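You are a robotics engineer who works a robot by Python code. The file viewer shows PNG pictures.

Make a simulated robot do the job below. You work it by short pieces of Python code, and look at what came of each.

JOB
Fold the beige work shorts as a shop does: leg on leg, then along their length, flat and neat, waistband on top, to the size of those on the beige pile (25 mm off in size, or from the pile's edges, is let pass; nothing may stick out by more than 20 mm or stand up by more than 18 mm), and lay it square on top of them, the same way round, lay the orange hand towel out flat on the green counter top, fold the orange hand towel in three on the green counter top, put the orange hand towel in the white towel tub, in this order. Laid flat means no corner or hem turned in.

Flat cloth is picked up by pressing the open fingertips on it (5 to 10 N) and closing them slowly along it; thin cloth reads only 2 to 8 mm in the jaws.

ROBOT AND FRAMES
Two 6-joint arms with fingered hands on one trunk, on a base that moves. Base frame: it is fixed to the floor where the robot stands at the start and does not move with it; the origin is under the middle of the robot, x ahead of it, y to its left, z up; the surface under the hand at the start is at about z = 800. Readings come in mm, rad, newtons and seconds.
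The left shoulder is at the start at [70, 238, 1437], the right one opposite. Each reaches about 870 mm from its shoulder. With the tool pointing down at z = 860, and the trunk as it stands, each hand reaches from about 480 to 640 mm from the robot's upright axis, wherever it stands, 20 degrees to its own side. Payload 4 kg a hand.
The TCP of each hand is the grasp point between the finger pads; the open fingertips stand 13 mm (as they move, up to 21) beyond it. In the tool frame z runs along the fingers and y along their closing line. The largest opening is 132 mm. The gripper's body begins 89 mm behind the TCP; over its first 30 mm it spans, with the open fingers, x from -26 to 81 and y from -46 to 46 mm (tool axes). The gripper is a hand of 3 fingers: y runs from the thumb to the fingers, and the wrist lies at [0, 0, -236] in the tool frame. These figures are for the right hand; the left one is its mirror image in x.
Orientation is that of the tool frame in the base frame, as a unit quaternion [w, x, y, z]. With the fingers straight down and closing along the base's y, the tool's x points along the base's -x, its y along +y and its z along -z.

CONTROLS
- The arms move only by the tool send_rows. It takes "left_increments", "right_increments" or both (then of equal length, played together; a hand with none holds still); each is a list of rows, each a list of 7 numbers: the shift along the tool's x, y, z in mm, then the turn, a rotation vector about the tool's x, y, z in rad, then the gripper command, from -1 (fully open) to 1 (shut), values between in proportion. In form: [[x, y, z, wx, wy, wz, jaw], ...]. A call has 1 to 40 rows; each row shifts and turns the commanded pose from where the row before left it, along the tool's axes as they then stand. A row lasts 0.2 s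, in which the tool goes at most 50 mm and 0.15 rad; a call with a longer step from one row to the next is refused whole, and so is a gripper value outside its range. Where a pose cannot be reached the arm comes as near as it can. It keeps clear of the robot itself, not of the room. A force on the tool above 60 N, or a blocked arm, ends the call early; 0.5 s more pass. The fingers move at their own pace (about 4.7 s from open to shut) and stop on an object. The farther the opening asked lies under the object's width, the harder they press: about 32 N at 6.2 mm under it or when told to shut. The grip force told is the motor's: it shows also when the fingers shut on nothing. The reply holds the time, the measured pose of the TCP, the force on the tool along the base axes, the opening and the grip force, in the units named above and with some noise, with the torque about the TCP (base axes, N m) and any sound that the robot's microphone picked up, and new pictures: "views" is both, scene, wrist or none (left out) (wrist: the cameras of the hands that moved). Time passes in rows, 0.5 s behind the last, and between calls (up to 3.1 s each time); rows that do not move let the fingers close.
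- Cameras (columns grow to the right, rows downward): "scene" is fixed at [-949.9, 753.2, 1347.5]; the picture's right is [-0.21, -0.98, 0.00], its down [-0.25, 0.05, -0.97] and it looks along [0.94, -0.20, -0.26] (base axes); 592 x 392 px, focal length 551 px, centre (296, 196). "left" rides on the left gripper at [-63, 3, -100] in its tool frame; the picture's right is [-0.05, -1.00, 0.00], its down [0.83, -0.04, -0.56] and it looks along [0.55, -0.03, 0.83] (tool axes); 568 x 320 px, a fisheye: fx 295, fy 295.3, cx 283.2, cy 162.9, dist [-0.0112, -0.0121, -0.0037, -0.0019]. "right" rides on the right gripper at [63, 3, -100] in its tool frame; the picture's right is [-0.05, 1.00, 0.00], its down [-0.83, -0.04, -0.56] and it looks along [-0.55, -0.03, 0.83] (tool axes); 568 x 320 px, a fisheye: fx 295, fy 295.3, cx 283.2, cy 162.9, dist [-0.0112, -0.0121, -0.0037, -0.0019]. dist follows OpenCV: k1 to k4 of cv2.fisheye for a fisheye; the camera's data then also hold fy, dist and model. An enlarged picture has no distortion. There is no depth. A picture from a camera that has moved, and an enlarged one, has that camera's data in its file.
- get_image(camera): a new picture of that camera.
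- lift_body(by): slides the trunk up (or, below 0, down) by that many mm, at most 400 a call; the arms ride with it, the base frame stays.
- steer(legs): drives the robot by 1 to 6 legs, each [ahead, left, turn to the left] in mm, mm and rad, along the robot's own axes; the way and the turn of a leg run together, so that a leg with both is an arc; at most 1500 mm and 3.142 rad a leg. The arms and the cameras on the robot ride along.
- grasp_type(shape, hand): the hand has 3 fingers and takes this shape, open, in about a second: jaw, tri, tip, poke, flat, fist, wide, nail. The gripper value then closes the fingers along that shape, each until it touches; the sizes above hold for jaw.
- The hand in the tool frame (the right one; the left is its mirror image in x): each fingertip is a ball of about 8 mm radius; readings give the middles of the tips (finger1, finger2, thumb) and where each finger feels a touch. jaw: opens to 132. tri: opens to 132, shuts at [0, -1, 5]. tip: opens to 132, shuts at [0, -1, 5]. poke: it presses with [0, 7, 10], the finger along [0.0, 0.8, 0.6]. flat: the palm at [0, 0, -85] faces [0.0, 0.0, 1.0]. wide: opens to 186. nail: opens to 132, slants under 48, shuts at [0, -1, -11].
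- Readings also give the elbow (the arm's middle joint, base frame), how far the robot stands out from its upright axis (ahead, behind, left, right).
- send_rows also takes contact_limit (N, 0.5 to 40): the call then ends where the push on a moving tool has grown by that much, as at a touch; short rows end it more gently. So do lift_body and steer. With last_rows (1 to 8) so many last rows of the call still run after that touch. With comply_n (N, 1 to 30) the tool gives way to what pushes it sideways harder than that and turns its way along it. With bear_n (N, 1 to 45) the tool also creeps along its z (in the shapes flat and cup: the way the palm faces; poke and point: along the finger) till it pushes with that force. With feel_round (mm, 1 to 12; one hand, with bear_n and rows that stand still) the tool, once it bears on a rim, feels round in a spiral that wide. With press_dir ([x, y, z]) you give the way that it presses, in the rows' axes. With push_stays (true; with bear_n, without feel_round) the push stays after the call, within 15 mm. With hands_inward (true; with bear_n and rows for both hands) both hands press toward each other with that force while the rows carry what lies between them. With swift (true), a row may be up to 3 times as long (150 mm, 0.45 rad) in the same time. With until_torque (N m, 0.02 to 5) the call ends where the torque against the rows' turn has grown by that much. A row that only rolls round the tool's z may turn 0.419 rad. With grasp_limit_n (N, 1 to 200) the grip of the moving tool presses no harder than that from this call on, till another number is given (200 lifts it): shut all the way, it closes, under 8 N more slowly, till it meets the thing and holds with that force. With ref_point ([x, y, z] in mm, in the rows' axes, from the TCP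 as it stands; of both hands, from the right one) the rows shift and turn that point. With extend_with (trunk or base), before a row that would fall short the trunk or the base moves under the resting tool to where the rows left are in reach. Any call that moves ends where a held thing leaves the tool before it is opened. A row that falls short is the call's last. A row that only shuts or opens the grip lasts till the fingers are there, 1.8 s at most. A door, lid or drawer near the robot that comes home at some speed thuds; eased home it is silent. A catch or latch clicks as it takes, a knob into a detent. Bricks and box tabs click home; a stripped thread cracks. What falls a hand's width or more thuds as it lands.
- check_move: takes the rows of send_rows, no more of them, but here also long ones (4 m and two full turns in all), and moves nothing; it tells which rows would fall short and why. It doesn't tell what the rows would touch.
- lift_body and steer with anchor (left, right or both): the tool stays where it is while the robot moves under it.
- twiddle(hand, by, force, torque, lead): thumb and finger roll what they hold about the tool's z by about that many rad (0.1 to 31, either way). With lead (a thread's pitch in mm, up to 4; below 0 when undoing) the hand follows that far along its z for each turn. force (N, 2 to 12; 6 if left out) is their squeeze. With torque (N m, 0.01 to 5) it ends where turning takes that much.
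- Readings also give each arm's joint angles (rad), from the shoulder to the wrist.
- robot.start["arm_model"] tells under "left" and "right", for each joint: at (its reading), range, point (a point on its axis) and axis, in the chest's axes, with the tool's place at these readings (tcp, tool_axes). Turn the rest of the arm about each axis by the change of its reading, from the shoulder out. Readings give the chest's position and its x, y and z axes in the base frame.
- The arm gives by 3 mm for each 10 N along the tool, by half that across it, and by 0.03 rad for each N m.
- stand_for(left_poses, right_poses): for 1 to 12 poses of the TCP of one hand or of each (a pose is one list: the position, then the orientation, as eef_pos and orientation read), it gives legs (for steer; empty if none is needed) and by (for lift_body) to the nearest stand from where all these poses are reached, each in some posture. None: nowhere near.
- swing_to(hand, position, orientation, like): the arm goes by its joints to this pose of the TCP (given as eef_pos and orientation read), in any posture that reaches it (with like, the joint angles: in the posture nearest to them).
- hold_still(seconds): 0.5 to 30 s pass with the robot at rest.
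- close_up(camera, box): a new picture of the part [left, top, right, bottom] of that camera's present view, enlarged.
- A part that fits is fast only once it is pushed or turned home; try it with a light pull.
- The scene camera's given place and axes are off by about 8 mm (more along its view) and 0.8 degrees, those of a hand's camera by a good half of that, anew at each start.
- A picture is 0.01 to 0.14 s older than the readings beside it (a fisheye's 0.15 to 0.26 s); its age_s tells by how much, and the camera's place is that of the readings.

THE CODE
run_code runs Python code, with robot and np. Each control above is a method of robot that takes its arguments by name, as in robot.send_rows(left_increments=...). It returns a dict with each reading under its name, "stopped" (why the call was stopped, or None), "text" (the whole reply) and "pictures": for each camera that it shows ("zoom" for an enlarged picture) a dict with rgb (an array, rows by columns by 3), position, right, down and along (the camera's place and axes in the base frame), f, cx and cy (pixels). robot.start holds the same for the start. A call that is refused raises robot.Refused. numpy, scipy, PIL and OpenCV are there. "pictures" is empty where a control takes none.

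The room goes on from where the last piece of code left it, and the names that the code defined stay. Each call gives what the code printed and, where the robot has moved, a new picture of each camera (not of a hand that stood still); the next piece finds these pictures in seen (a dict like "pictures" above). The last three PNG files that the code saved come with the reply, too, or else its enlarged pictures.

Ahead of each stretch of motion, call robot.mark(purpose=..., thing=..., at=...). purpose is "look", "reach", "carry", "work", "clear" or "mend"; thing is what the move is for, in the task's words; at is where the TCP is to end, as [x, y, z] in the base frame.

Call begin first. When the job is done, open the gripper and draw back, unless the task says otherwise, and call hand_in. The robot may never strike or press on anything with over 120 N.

Request:
begin()

```text
The code runs in /workdir/runs/start0.
clock: 0.0
left_eef_pos: [422.5, 462.0, 1047.6]
left_orientation: [0.0, 0.001, 1.0, -0.001]
left_wrist_force: [0.0, 0.0, 0.0]
left_moment: [0.0, 0.0, 0.0]
left_grip_width: 131.9
left_gripper_force: 0.1
left_shape: jaw
left_fingertips: [[-12.5, 74.3, 5.2], [12.1, 74.1, 5.2], [0.3, -75.1, 5.0]]
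left_joint angles: [0.037, 0.937, 0.0, 1.801, 0.956, -1.742, 1.758]
left_elbow: [107.0, 496.0, 1249.0]
right_eef_pos: [544.1, -236.8, 1031.0]
right_orientation: [-0.001, 0.0, 1.0, -0.001]
right_wrist_force: [0.0, 0.0, 0.0]
right_moment: [0.0, 0.0, 0.0]
right_grip_width: 131.9
right_gripper_force: 0.0
right_shape: jaw
right_fingertips: [[12.3, 73.7, 5.5], [-11.9, 73.7, 5.6], [0.1, -74.6, 3.7]]
right_joint angles: [0.471, 0.0, 0.0, 1.527, 0.0, -1.997, -1.571]
right_elbow: [242.0, -238.0, 1165.0]
trunk travel left (down, up): [-883.0, 57.0]
robot x, y, heading: [3.5, -2.2, -0.001]
stands out: [580.0, 240.0, 570.0, 320.0]
chest position: [3.4, 1.4, 1436.9]
chest axes: [[1.0, 0.0, -0.0024], [0.0, 1.0, -0.001], [0.0024, 0.001, 1.0]]
at 0 s; pictures: scene, right, left
```

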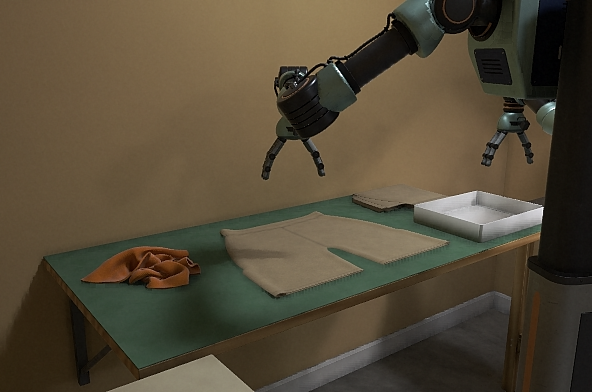

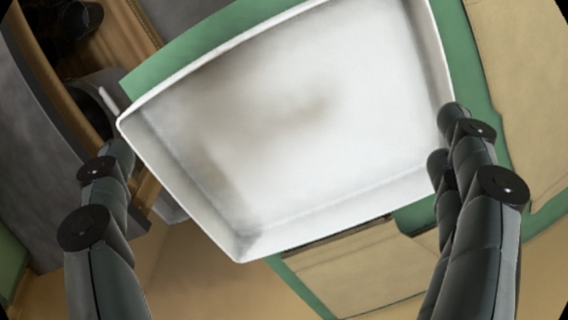

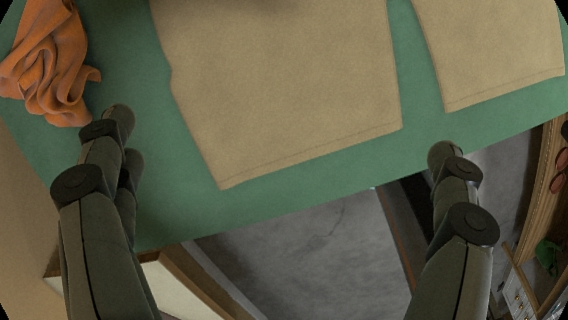

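```python
import numpy as np, cv2
from PIL import Image
print(robot.start.keys())
for k,v in robot.start['pictures'].items():
    print(k,{a:(b if a!='rgb' else b.shape) for a,b in v.items()})
print(robot.start['arm_model'])
z1=robot.close_up(camera='scene',box=[200,180,470,330])
z2=robot.close_up(camera='scene',box=[330,165,560,265])
z3=robot.close_up(camera='scene',box=[30,200,250,340])
for z in (z1,z2,z3):
    print({a:(b if a!='rgb' else b.shape) for a,b in z['pictures']['zoom'].items()})
```

```text
dict_keys(['stopped', 'text', 'clock', 'left_eef_pos', 'left_orientation', 'left_wrist_force', 'left_moment', 'left_grip_width', 'left_gripper_force', 'left_shape', 'left_fingertips', 'left_joint angles', 'left_elbow', 'right_eef_pos', 'right_orientation', 'right_wrist_force', 'right_moment', 'right_grip_width', 'right_gripper_force', 'right_shape', 'right_fingertips', 'right_joint angles', 'right_elbow', 'trunk travel left (down, up)', 'robot x, y, heading', 'stands out', 'chest position', 'chest axes', 'pictures', 'arm_model'])
scene {'position': array([-949.9,  753.2, 1347.5]), 'right': array([-0.2112, -0.9774,  0.    ]), 'down': array([-0.2516,  0.0544, -0.9663]), 'along': array([ 0.9445, -0.2041, -0.2574]), 'f': 551.0, 'cx': 296.0, 'cy': 196.0, 'age_s': 0.014, 'rgb': (392, 592, 3)}
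right {'position': array([ 481.3, -232.4, 1131.5]), 'right': array([ 0.0531,  0.9986, -0.0017]), 'down': array([ 0.8306, -0.0432,  0.5553]), 'along': array([ 0.5544, -0.0309, -0.8317]), 'f': 295.0, 'cx': 283.2, 'cy': 162.9, 'fy': 295.3, 'dist': array([-0.0112, -0.0121, -0.0037, -0.0019]), 'model': 'fisheye', 'age_s': 0.23, 'rgb': (320, 568, 3)}
left {'position': array([ 485.2,  464.6, 1148.6]), 'right': array([ 0.0498, -0.9987,  0.0023]), 'down': array([-0.831 , -0.0402,  0.5548]), 'along': array([-0.554 , -0.0296, -0.832 ]), 'f': 295.0, 'cx': 283.2, 'cy': 162.9, 'fy': 295.3, 'dist': array([-0.0112, -0.0121, -0.0037, -0.0019]), 'model': 'fisheye', 'age_s': 0.199, 'rgb': (320, 568, 3)}
{'left': {'at': [0.03683, 0.93689, 0.0, 1.80205, 0.95696, -1.74114, 1.7579], 'range': [[-1.15192, 2.96706], [-0.40143, 2.56563], [0.0, 0.0], [0.03491, 2.51327], [-2.86234, 2.86234], [-2.00713, 2.00713], [-3.00197, 3.00197]], 'point': [[66.6, 166.5, 0.8], [66.6, 236.3, 0.8], [68.8, 313.8, -56.0], [103.9, 494.7, -187.5], [209.1, 499.6, -186.9], [416.6, 459.9, -149.7], [416.9, 459.9, -204.7]], 'axis': [[0.0, -1.0, -0.001], [0.9992, 0.0, 0.0391], [0.0, 0.0, 0.0], [0.0315, -0.5915, -0.8057], [-0.9673, 0.1848, -0.1735], [-0.1875, -0.9823, -0.0011], [-0.0042, -0.0003, 1.0]], 'slides': [False, False, False, False, False, False, False], 'tcp': [417.6, 460.0, -386.0], 'tool_axes': [[-1.0, 0.0014, -0.0042], [0.0014, 1.0, 0.0003], [0.0042, 0.0003, -1.0]]}, 'right': {'at': [0.47072, 0.00035, 0.0, 1.52751, 0.00017, -1.99701, -1.57027], 'range': [[-1.15192, 2.96706], [-0.40143, 2.56563], [0.0, 0.0], [0.03491, 2.51327], [-2.86234, 2.86234], [-2.00713, 2.00713], [-3.00197, 3.00197]], 'point': [[66.6, -169.2, 0.4], [66.6, -239.0, 0.4], [110.4, -239.0, -85.2], [239.3, -238.9, -271.3], [343.5, -238.9, -256.5],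 [538.5, -239.0, -167.1], [538.7, -239.0, -222.1]], 'axis': [[0.0, -1.0, -0.001], [-0.8902, 0.0004, -0.4556], [0.0, 0.0, 0.0], [-0.0001, -1.0, -0.0007], [0.909, -0.0004, 0.4167], [0.0, -1.0, -0.0009], [0.0036, 0.0009, -1.0]], 'slides': [False, False, False, False, False, False, False], 'tcp': [539.4, -238.8, -403.4], 'tool_axes': [[-1.0, 0.0005, -0.0036], [0.0005, 1.0, 0.0009], [0.0036, 0.0009, -1.0]]}}
{'position': array([-949.9,  753.2, 1347.5]), 'right': array([-0.2112, -0.9774,  0.    ]), 'down': array([-0.2516,  0.0544, -0.9663]), 'along': array([ 0.9445, -0.2041, -0.2574]), 'f': 1208.2, 'cx': 210.5, 'cy': 66.6, 'age_s': 0.014, 'rgb': (392, 592, 3)}
{'position': array([-949.9,  753.2, 1347.5]), 'right': array([-0.2112, -0.9774,  0.    ]), 'down': array([-0.2516,  0.0544, -0.9663]), 'along': array([ 0.9445, -0.2041, -0.2574]), 'f': 1418.3, 'cx': -87.5, 'cy': 147.1, 'age_s': 0.014, 'rgb': (392, 592, 3)}
{'position': array([-949.9,  753.2, 1347.5]), 'right': array([-0.2112, -0.9774,  0.    ]), 'down': array([-0.2516,  0.0544, -0.9663]), 'along': array([ 0.9445, -0.2041, -0.2574]), 'f': 1482.8, 'cx': 715.8, 'cy': -3.1, 'age_s': 0.014, 'rgb': (392, 592, 3)}
at 0 s; pictures: 002_zoom.png, 003_zoom.png, 004_zoom.png
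```

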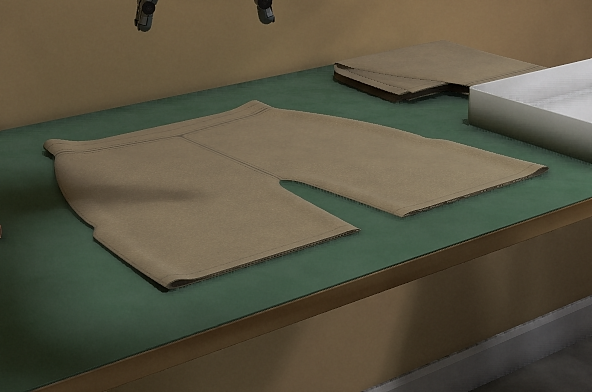

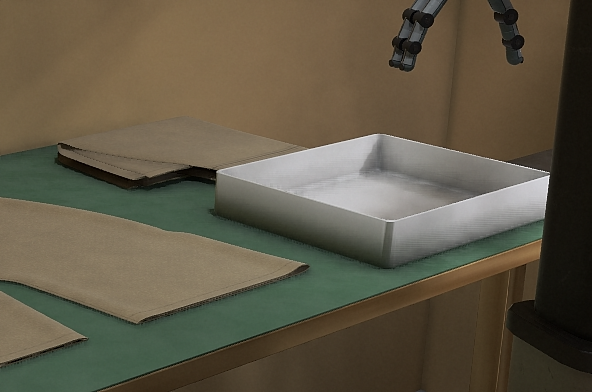

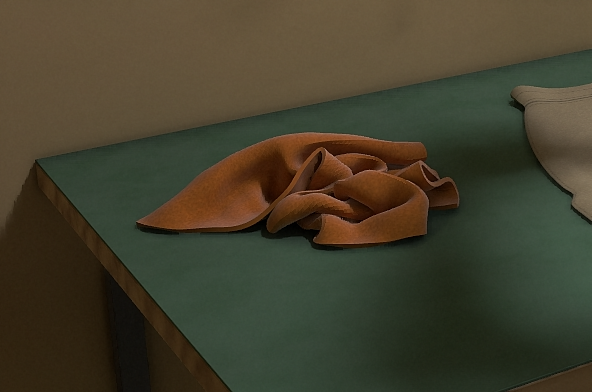

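```python
from scipy.spatial.transform import Rotation as Rot
def proj(cam,P):
    P=np.asarray(P,float); d=P-cam['position']
    x=d@cam['right']; y=d@cam['down']; z=d@cam['along']
    if cam.get('model')=='fisheye':
        r=np.hypot(x,y); th=np.arctan2(r,z); k=cam['dist']
        thd=th*(1+k[0]*th**2+k[1]*th**4+k[2]*th**6+k[3]*th**8)
        s=thd/np.maximum(r,1e-9)
        u=cam['cx']+cam['f']*x*s; v=cam['cy']+cam['fy']*y*s
        bad=th>1.35
    else:
        zz=np.maximum(z,1e-6)
        u=cam['cx']+cam['f']*x/zz; v=cam['cy']+cam.get('fy',cam['f'])*y/zz; bad=z<=1
    u=np.where(bad,-1e4,u); v=np.where(bad,-1e4,v)
    return np.stack([u,v],-1)
def ray(cam,u,v):
    if cam.get('model')=='fisheye':
        a=(u-cam['cx'])/cam['f']; b=(v-cam['cy'])/cam['fy']; thd=np.hypot(a,b); k=cam['dist']; th=thd
        for _ in range(30):
            th=thd/(1+k[0]*th**2+k[1]*th**4+k[2]*th**6+k[3]*th**8)
        s=np.sin(th)/max(thd,1e-9)
        d=a*s*cam['right']+b*s*cam['down']+np.cos(th)*cam['along']
    else:
        d=(u-cam['cx'])/cam['f']*cam['right']+(v-cam['cy'])/cam.get('fy',cam['f'])*cam['down']+cam['along']
    return d/np.linalg.norm(d)
def bp(cam,u,v,z=800):
    d=ray(cam,u,v); t=(z-cam['position'][2])/d[2]; return cam['position']+t*d
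def tri(obs):
    A=np.zeros((3,3)); b=np.zeros(3)
    for c,u,v in obs:
        d=ray(c,u,v); M=np.eye(3)-np.outer(d,d); A+=M; b+=M@c['position']
    p=np.linalg.solve(A,b)
    return p,[float(np.linalg.norm(np.cross(p-c['position'],ray(c,u,v)))) for c,u,v in obs]
def ortho(cam,xr,yr,z=800,s=1.0,grid=50,gain=1.0,gamma=0.8):
    # image: up = +x, left=+y
    xs=np.arange(xr[1],xr[0],-1/s); ys=np.arange(yr[1],yr[0],-1/s)
    X,Y=np.meshgrid(xs,ys,indexing='ij')
    P=np.stack([X,Y,np.full_like(X,z)],-1)
    uv=proj(cam,P).astype(np.float32)
    im=cv2.remap(np.ascontiguousarray(cam['rgb']).astype(np.uint8),uv[...,0],uv[...,1],cv2.INTER_CUBIC)
    im=(255*np.clip(im/255.*gain,0,1)**gamma).astype(np.uint8)
    if grid:
        ov=im.copy()
        for x in np.arange(np.ceil(xr[0]/grid)*grid,xr[1],grid):
            r=int(round((xr[1]-x)*s)); cv2.line(ov,(0,r),(im.shape[1],r),(255,255,255),1)
        for y in np.arange(np.ceil(yr[0]/grid)*grid,yr[1],grid):
            c=int(round((yr[1]-y)*s)); cv2.line(ov,(c,0),(c,im.shape[0]),(255,255,255),1)
        im=cv2.addWeighted(ov,0.2,im,0.8,0)
        for x in np.arange(np.ceil(xr[0]/grid)*grid,xr[1],grid):
            r=int(round((xr[1]-x)*s)); cv2.putText(im,str(int(x)),(2,r-2),0,0.38,(255,255,0),1,cv2.LINE_AA)
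        for y in np.arange(np.ceil(yr[0]/grid)*grid,yr[1],grid):
            c=int(round((yr[1]-y)*s)); cv2.putText(im,str(int(y)),(c+2,11),0,0.38,(0,255,255),1,cv2.LINE_AA)
    return im
def save(im,n): Image.fromarray(im).save(n+'.png')
def big(cam,k=2,gamma=0.75):
    im=cv2.resize(np.ascontiguousarray(cam['rgb']).astype(np.uint8),None,fx=k,fy=k,interpolation=cv2.INTER_CUBIC)
    return (255*(im/255.)**gamma).astype(np.uint8)
S0=robot.start['pictures']
zz=robot.close_up(camera='scene',box=[30,130,560,392])['pictures']['zoom']
save(ortho(zz,(100,1100),(-650,1100),s=0.8,grid=100),'o_scene')
save(ortho(S0['left'],(100,1000),(-100,1000),s=0.9,grid=100),'o_left')
save(ortho(S0['right'],(300,1200),(-700,400),s=0.9,grid=100),'o_right')
```

```text
at 0 s; pictures: o_scene.png, o_left.png, o_right.png
```

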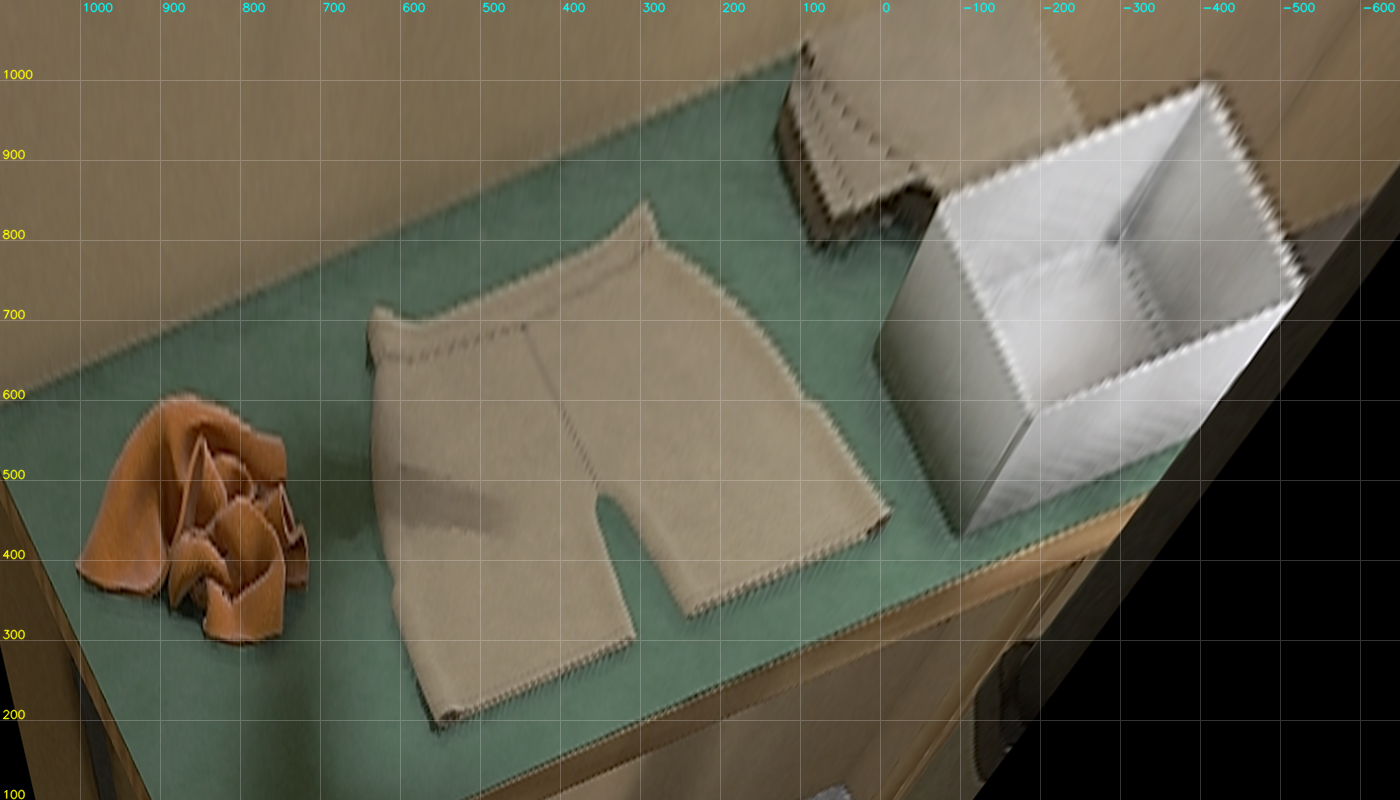

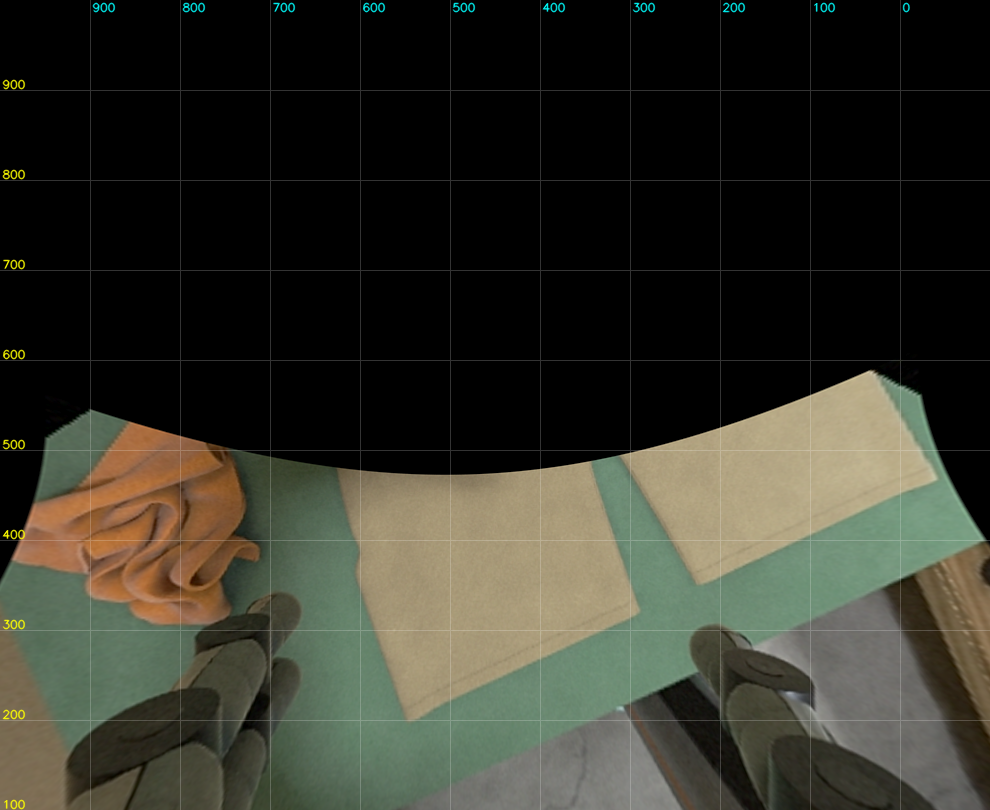

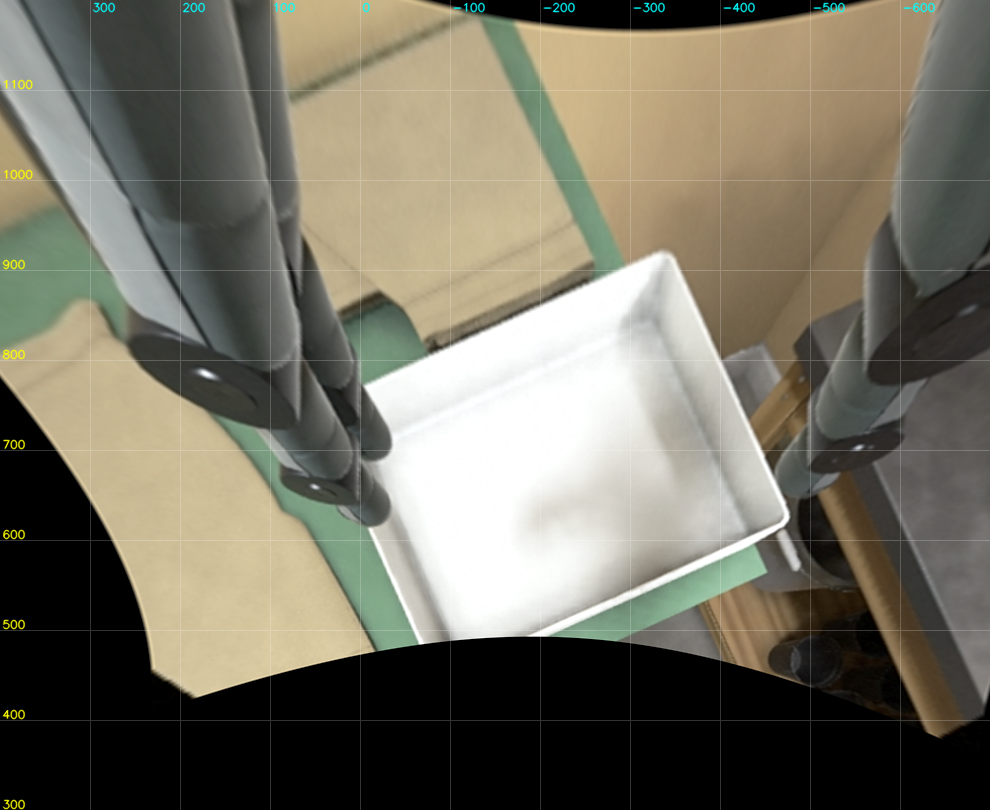

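```python
pa=robot.close_up(camera='scene',box=[345,165,450,235])['pictures']['zoom']
pb=robot.close_up(camera='right',box=[260,200,470,320])['pictures']['zoom']
pc=robot.close_up(camera='scene',box=[215,190,335,270])['pictures']['zoom']
save(big(pa,2,0.6),'a');save(big(pb,2,0.9),'b');save(big(pc,2,0.6),'c')
print({a:(b if a!='rgb' else b.shape) for a,b in pb.items()})
```

```text
{'position': array([ 481.3, -232.4, 1131.5]), 'right': array([ 0.0531,  0.9986, -0.0017]), 'down': array([ 0.8306, -0.0432,  0.5553]), 'along': array([ 0.5544, -0.0309, -0.8317]), 'f': 602.8, 'cx': 52.6, 'cy': 29.2, 'age_s': 0.23, 'rgb': (568, 568, 3)}
at 0 s; pictures: a.png, b.png, c.png
```

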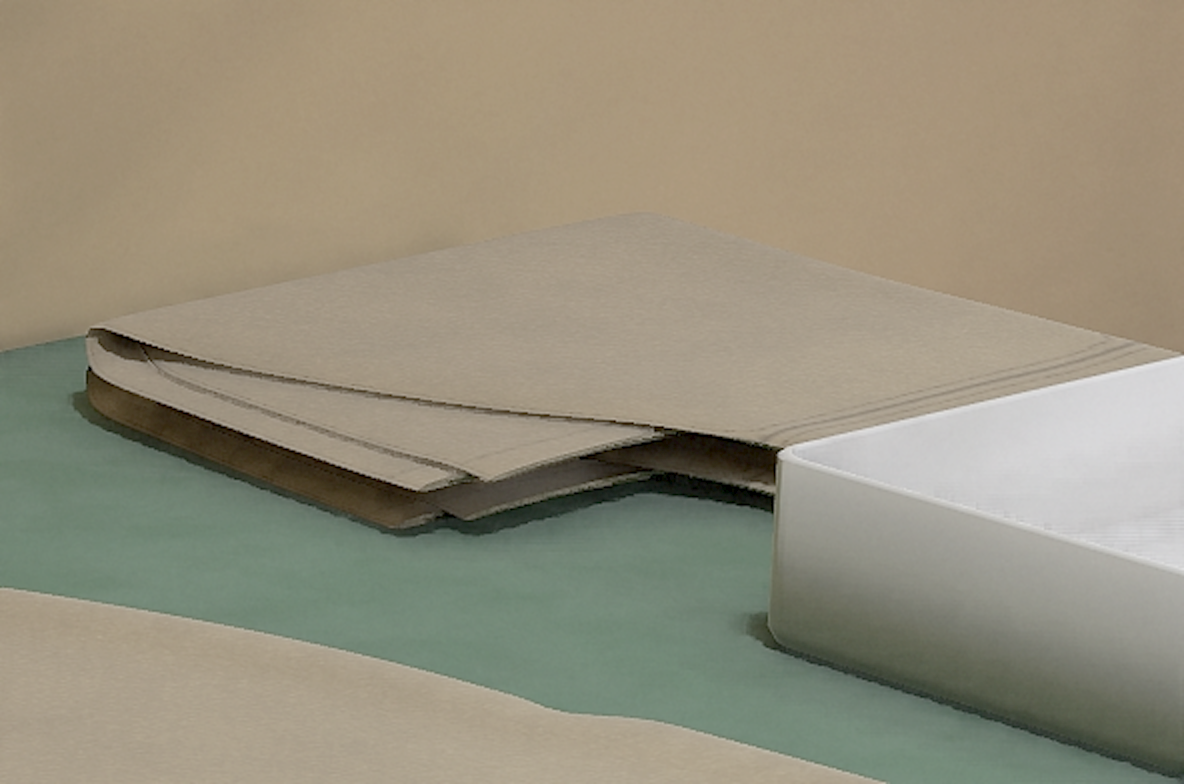

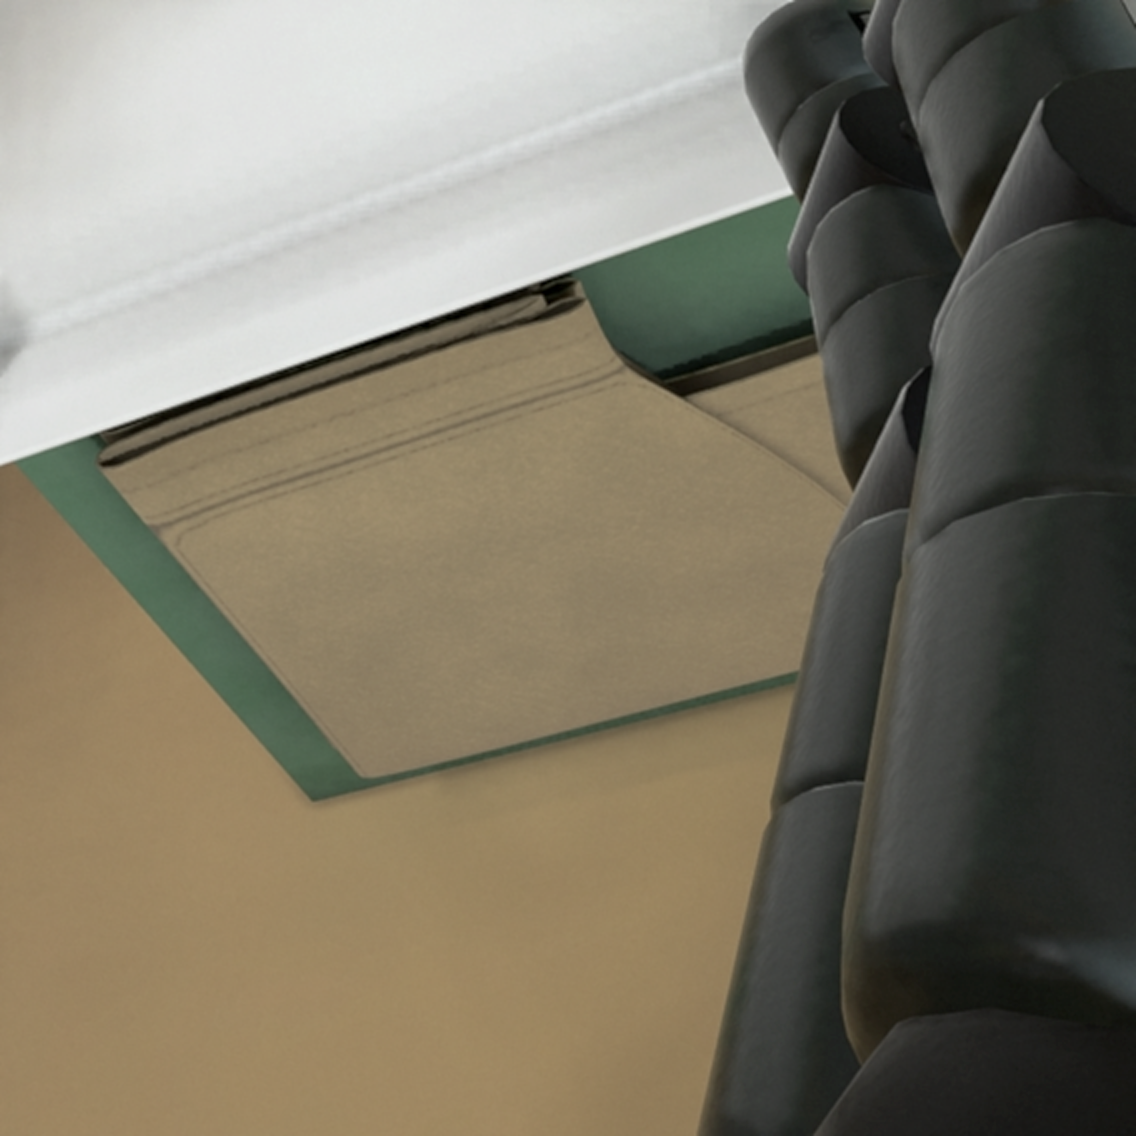

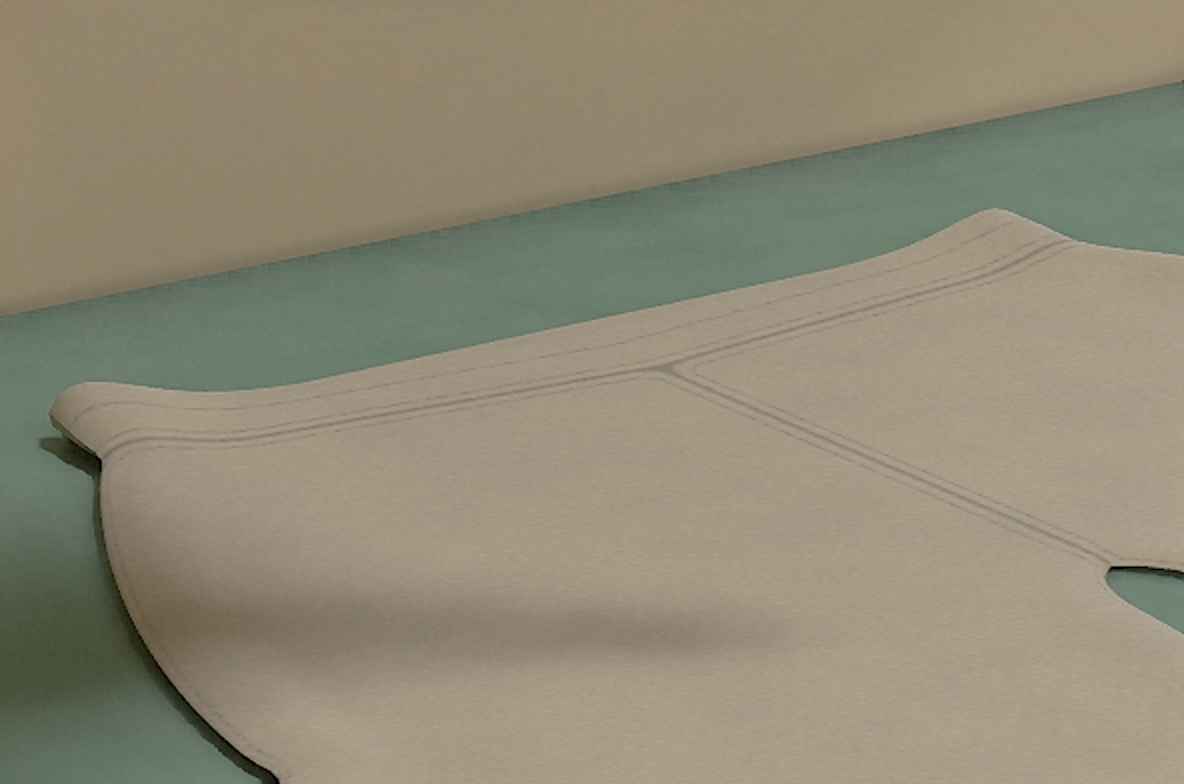

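```python
pd_=robot.close_up(camera='scene',box=[255,225,460,310])['pictures']['zoom']
pe=robot.close_up(camera='left',box=[150,0,568,260])['pictures']['zoom']
pf=robot.close_up(camera='scene',box=[400,0,592,392])['pictures']['zoom']
save(big(pd_,2,0.6),'a');save(big(pe,2,0.8),'b');save(big(pf,2,0.45),'c')
for p in (pd_,pe,pf): print({a:(b if a!='rgb' else b.shape) for a,b in p.items()})
```

```text
{'position': array([-949.9,  753.2, 1347.5]), 'right': array([-0.2112, -0.9774,  0.    ]), 'down': array([-0.2516,  0.0544, -0.9663]), 'along': array([ 0.9445, -0.2041, -0.2574]), 'f': 1591.2, 'cx': 118.4, 'cy': -10.5, 'age_s': 0.014, 'rgb': (392, 592, 3)}
{'position': array([ 485.2,  464.6, 1148.6]), 'right': array([ 0.0498, -0.9987,  0.0023]), 'down': array([-0.831 , -0.0402,  0.5548]), 'along': array([-0.554 , -0.0296, -0.832 ]), 'f': 209.0, 'cx': 119.5, 'cy': 448.1, 'age_s': 0.199, 'rgb': (568, 568, 3)}
{'position': array([-949.9,  753.2, 1347.5]), 'right': array([-0.2112, -0.9774,  0.    ]), 'down': array([-0.2516,  0.0544, -0.9663]), 'along': array([ 0.9445, -0.2041, -0.2574]), 'f': 551.0, 'cx': 296.0, 'cy': 196.0, 'age_s': 0.014, 'rgb': (392, 592, 3)}
at 0 s; pictures: a.png, b.png, c.png
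```

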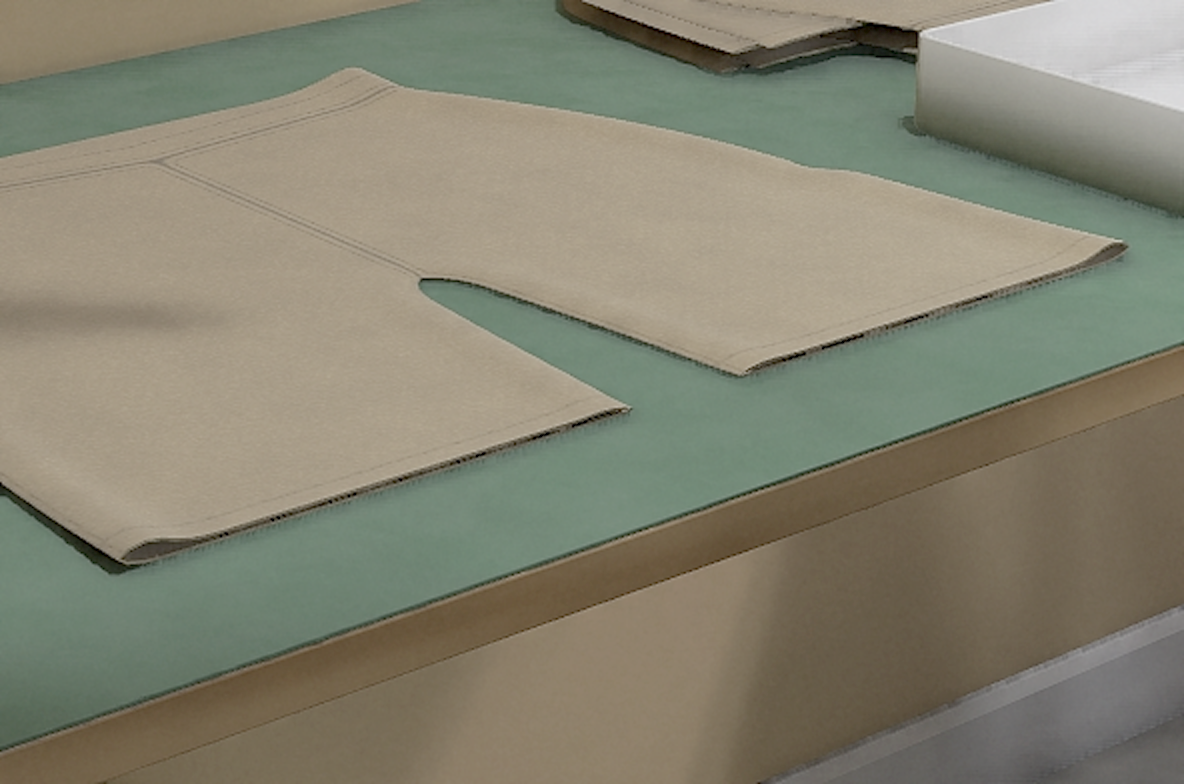

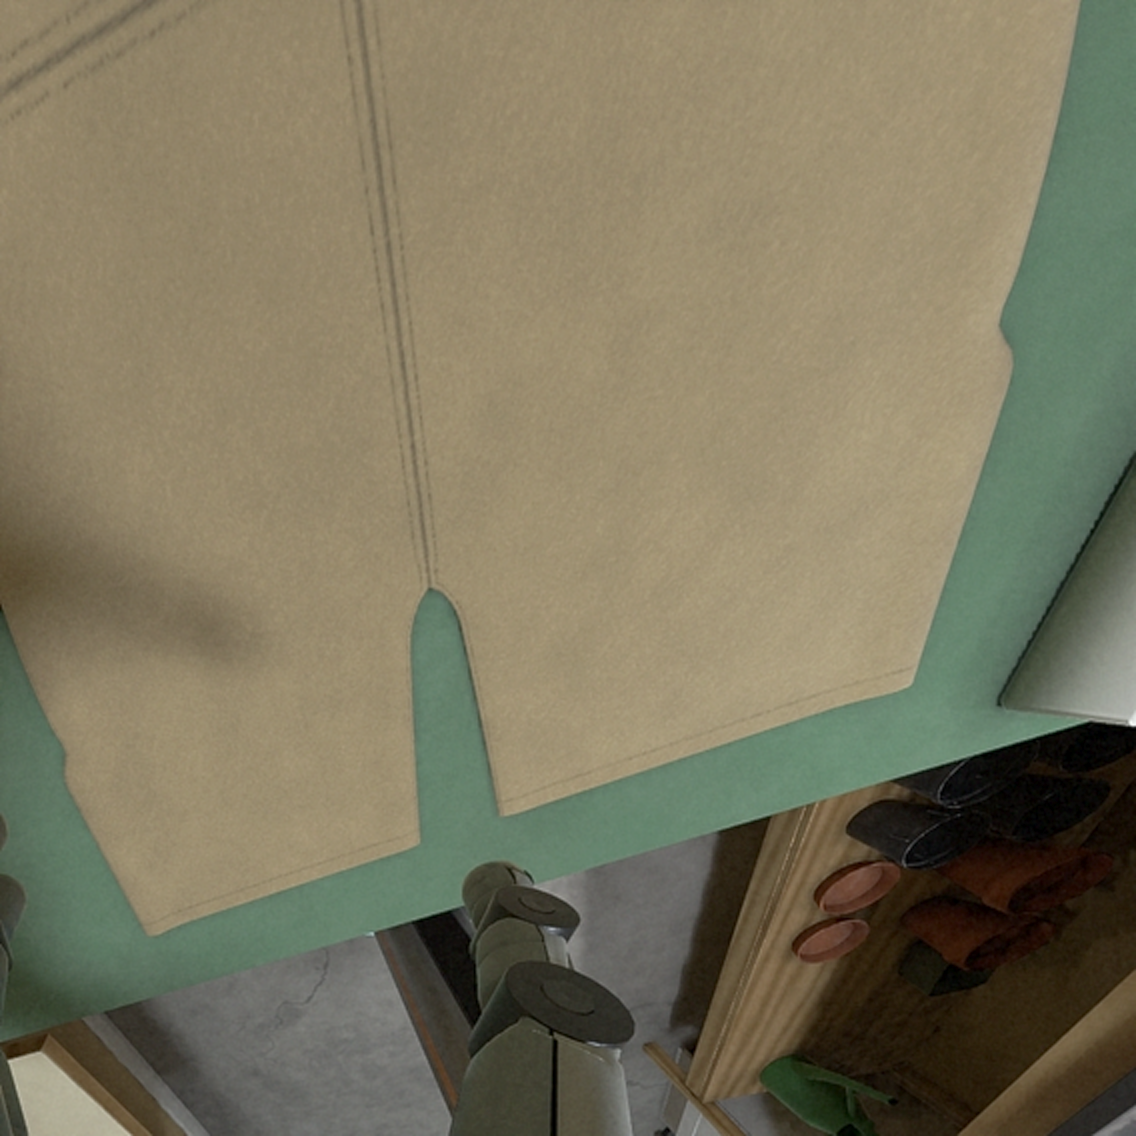

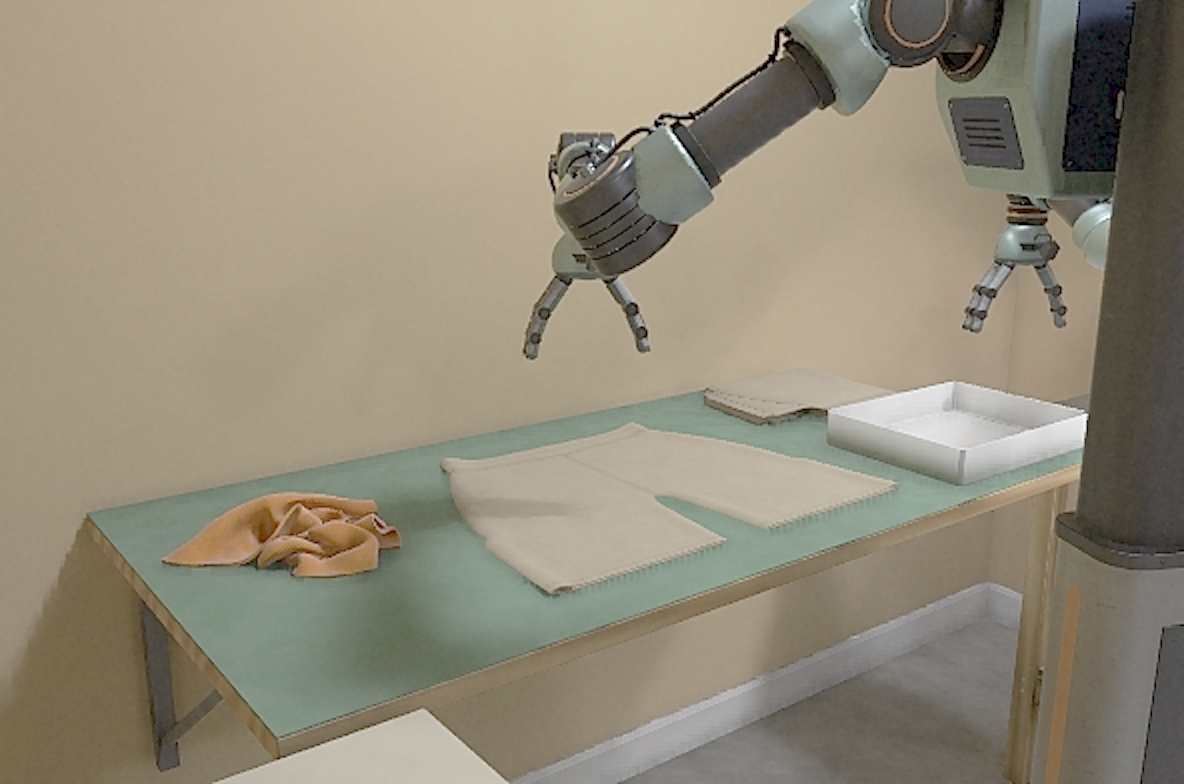

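```python
pg=robot.close_up(camera='scene',box=[245,125,345,191])['pictures']['zoom']
ph=robot.close_up(camera='scene',box=[460,110,560,176])['pictures']['zoom']
pi_=robot.close_up(camera='right',box=[100,0,470,320])['pictures']['zoom']
def q2R(q): return Rot.from_quat([q[1],q[2],q[3],q[0]]).as_matrix()
def tips(st,h):
    R=q2R(st[h+'_orientation']); return np.array(st[h+'_eef_pos'])+np.array(st[h+'_fingertips'])@R.T
def mark_pts(im,cam,P,k=2,col=(255,0,0)):
    for u,v in np.atleast_2d(proj(cam,P)):
        cv2.circle(im,(int(round((u+0.5)*k-0.5)),int(round((v+0.5)*k-0.5))),3,col,-1)
    return im
save(mark_pts(big(pg,2,0.5),pg,tips(robot.start,'left')),'a')
save(mark_pts(big(ph,2,0.5),ph,tips(robot.start,'right')),'b')
save(mark_pts(big(pi_,2,0.9),pi_,tips(robot.start,'right')),'c')
print(tips(robot.start,'left'),tips(robot.start,'right'))
print(proj(pg,tips(robot.start,'left'))*2,proj(ph,tips(robot.start,'right'))*2)
```

```text
[[ 435.1485643   536.26430287 1042.2514357 ]
 [ 410.5482135   536.11350357 1042.2517865 ]
 [ 422.0497909   386.89090042 1042.7502091 ]] [[ 531.78887722 -163.11112278 1025.37722225]
 [ 555.98862882 -163.11137118 1025.22882274]
 [ 543.99274941 -311.40725059 1027.4494145 ]]
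[[236.84065733 544.20902455]
 [255.5530102  567.94457597]
 [911.20784143 523.98720221]] [[335.35356631 584.33900212]
 [284.84267193 567.30705498]
 [823.39968719 544.7224592 ]]
at 0 s; pictures: a.png, b.png, c.png
```

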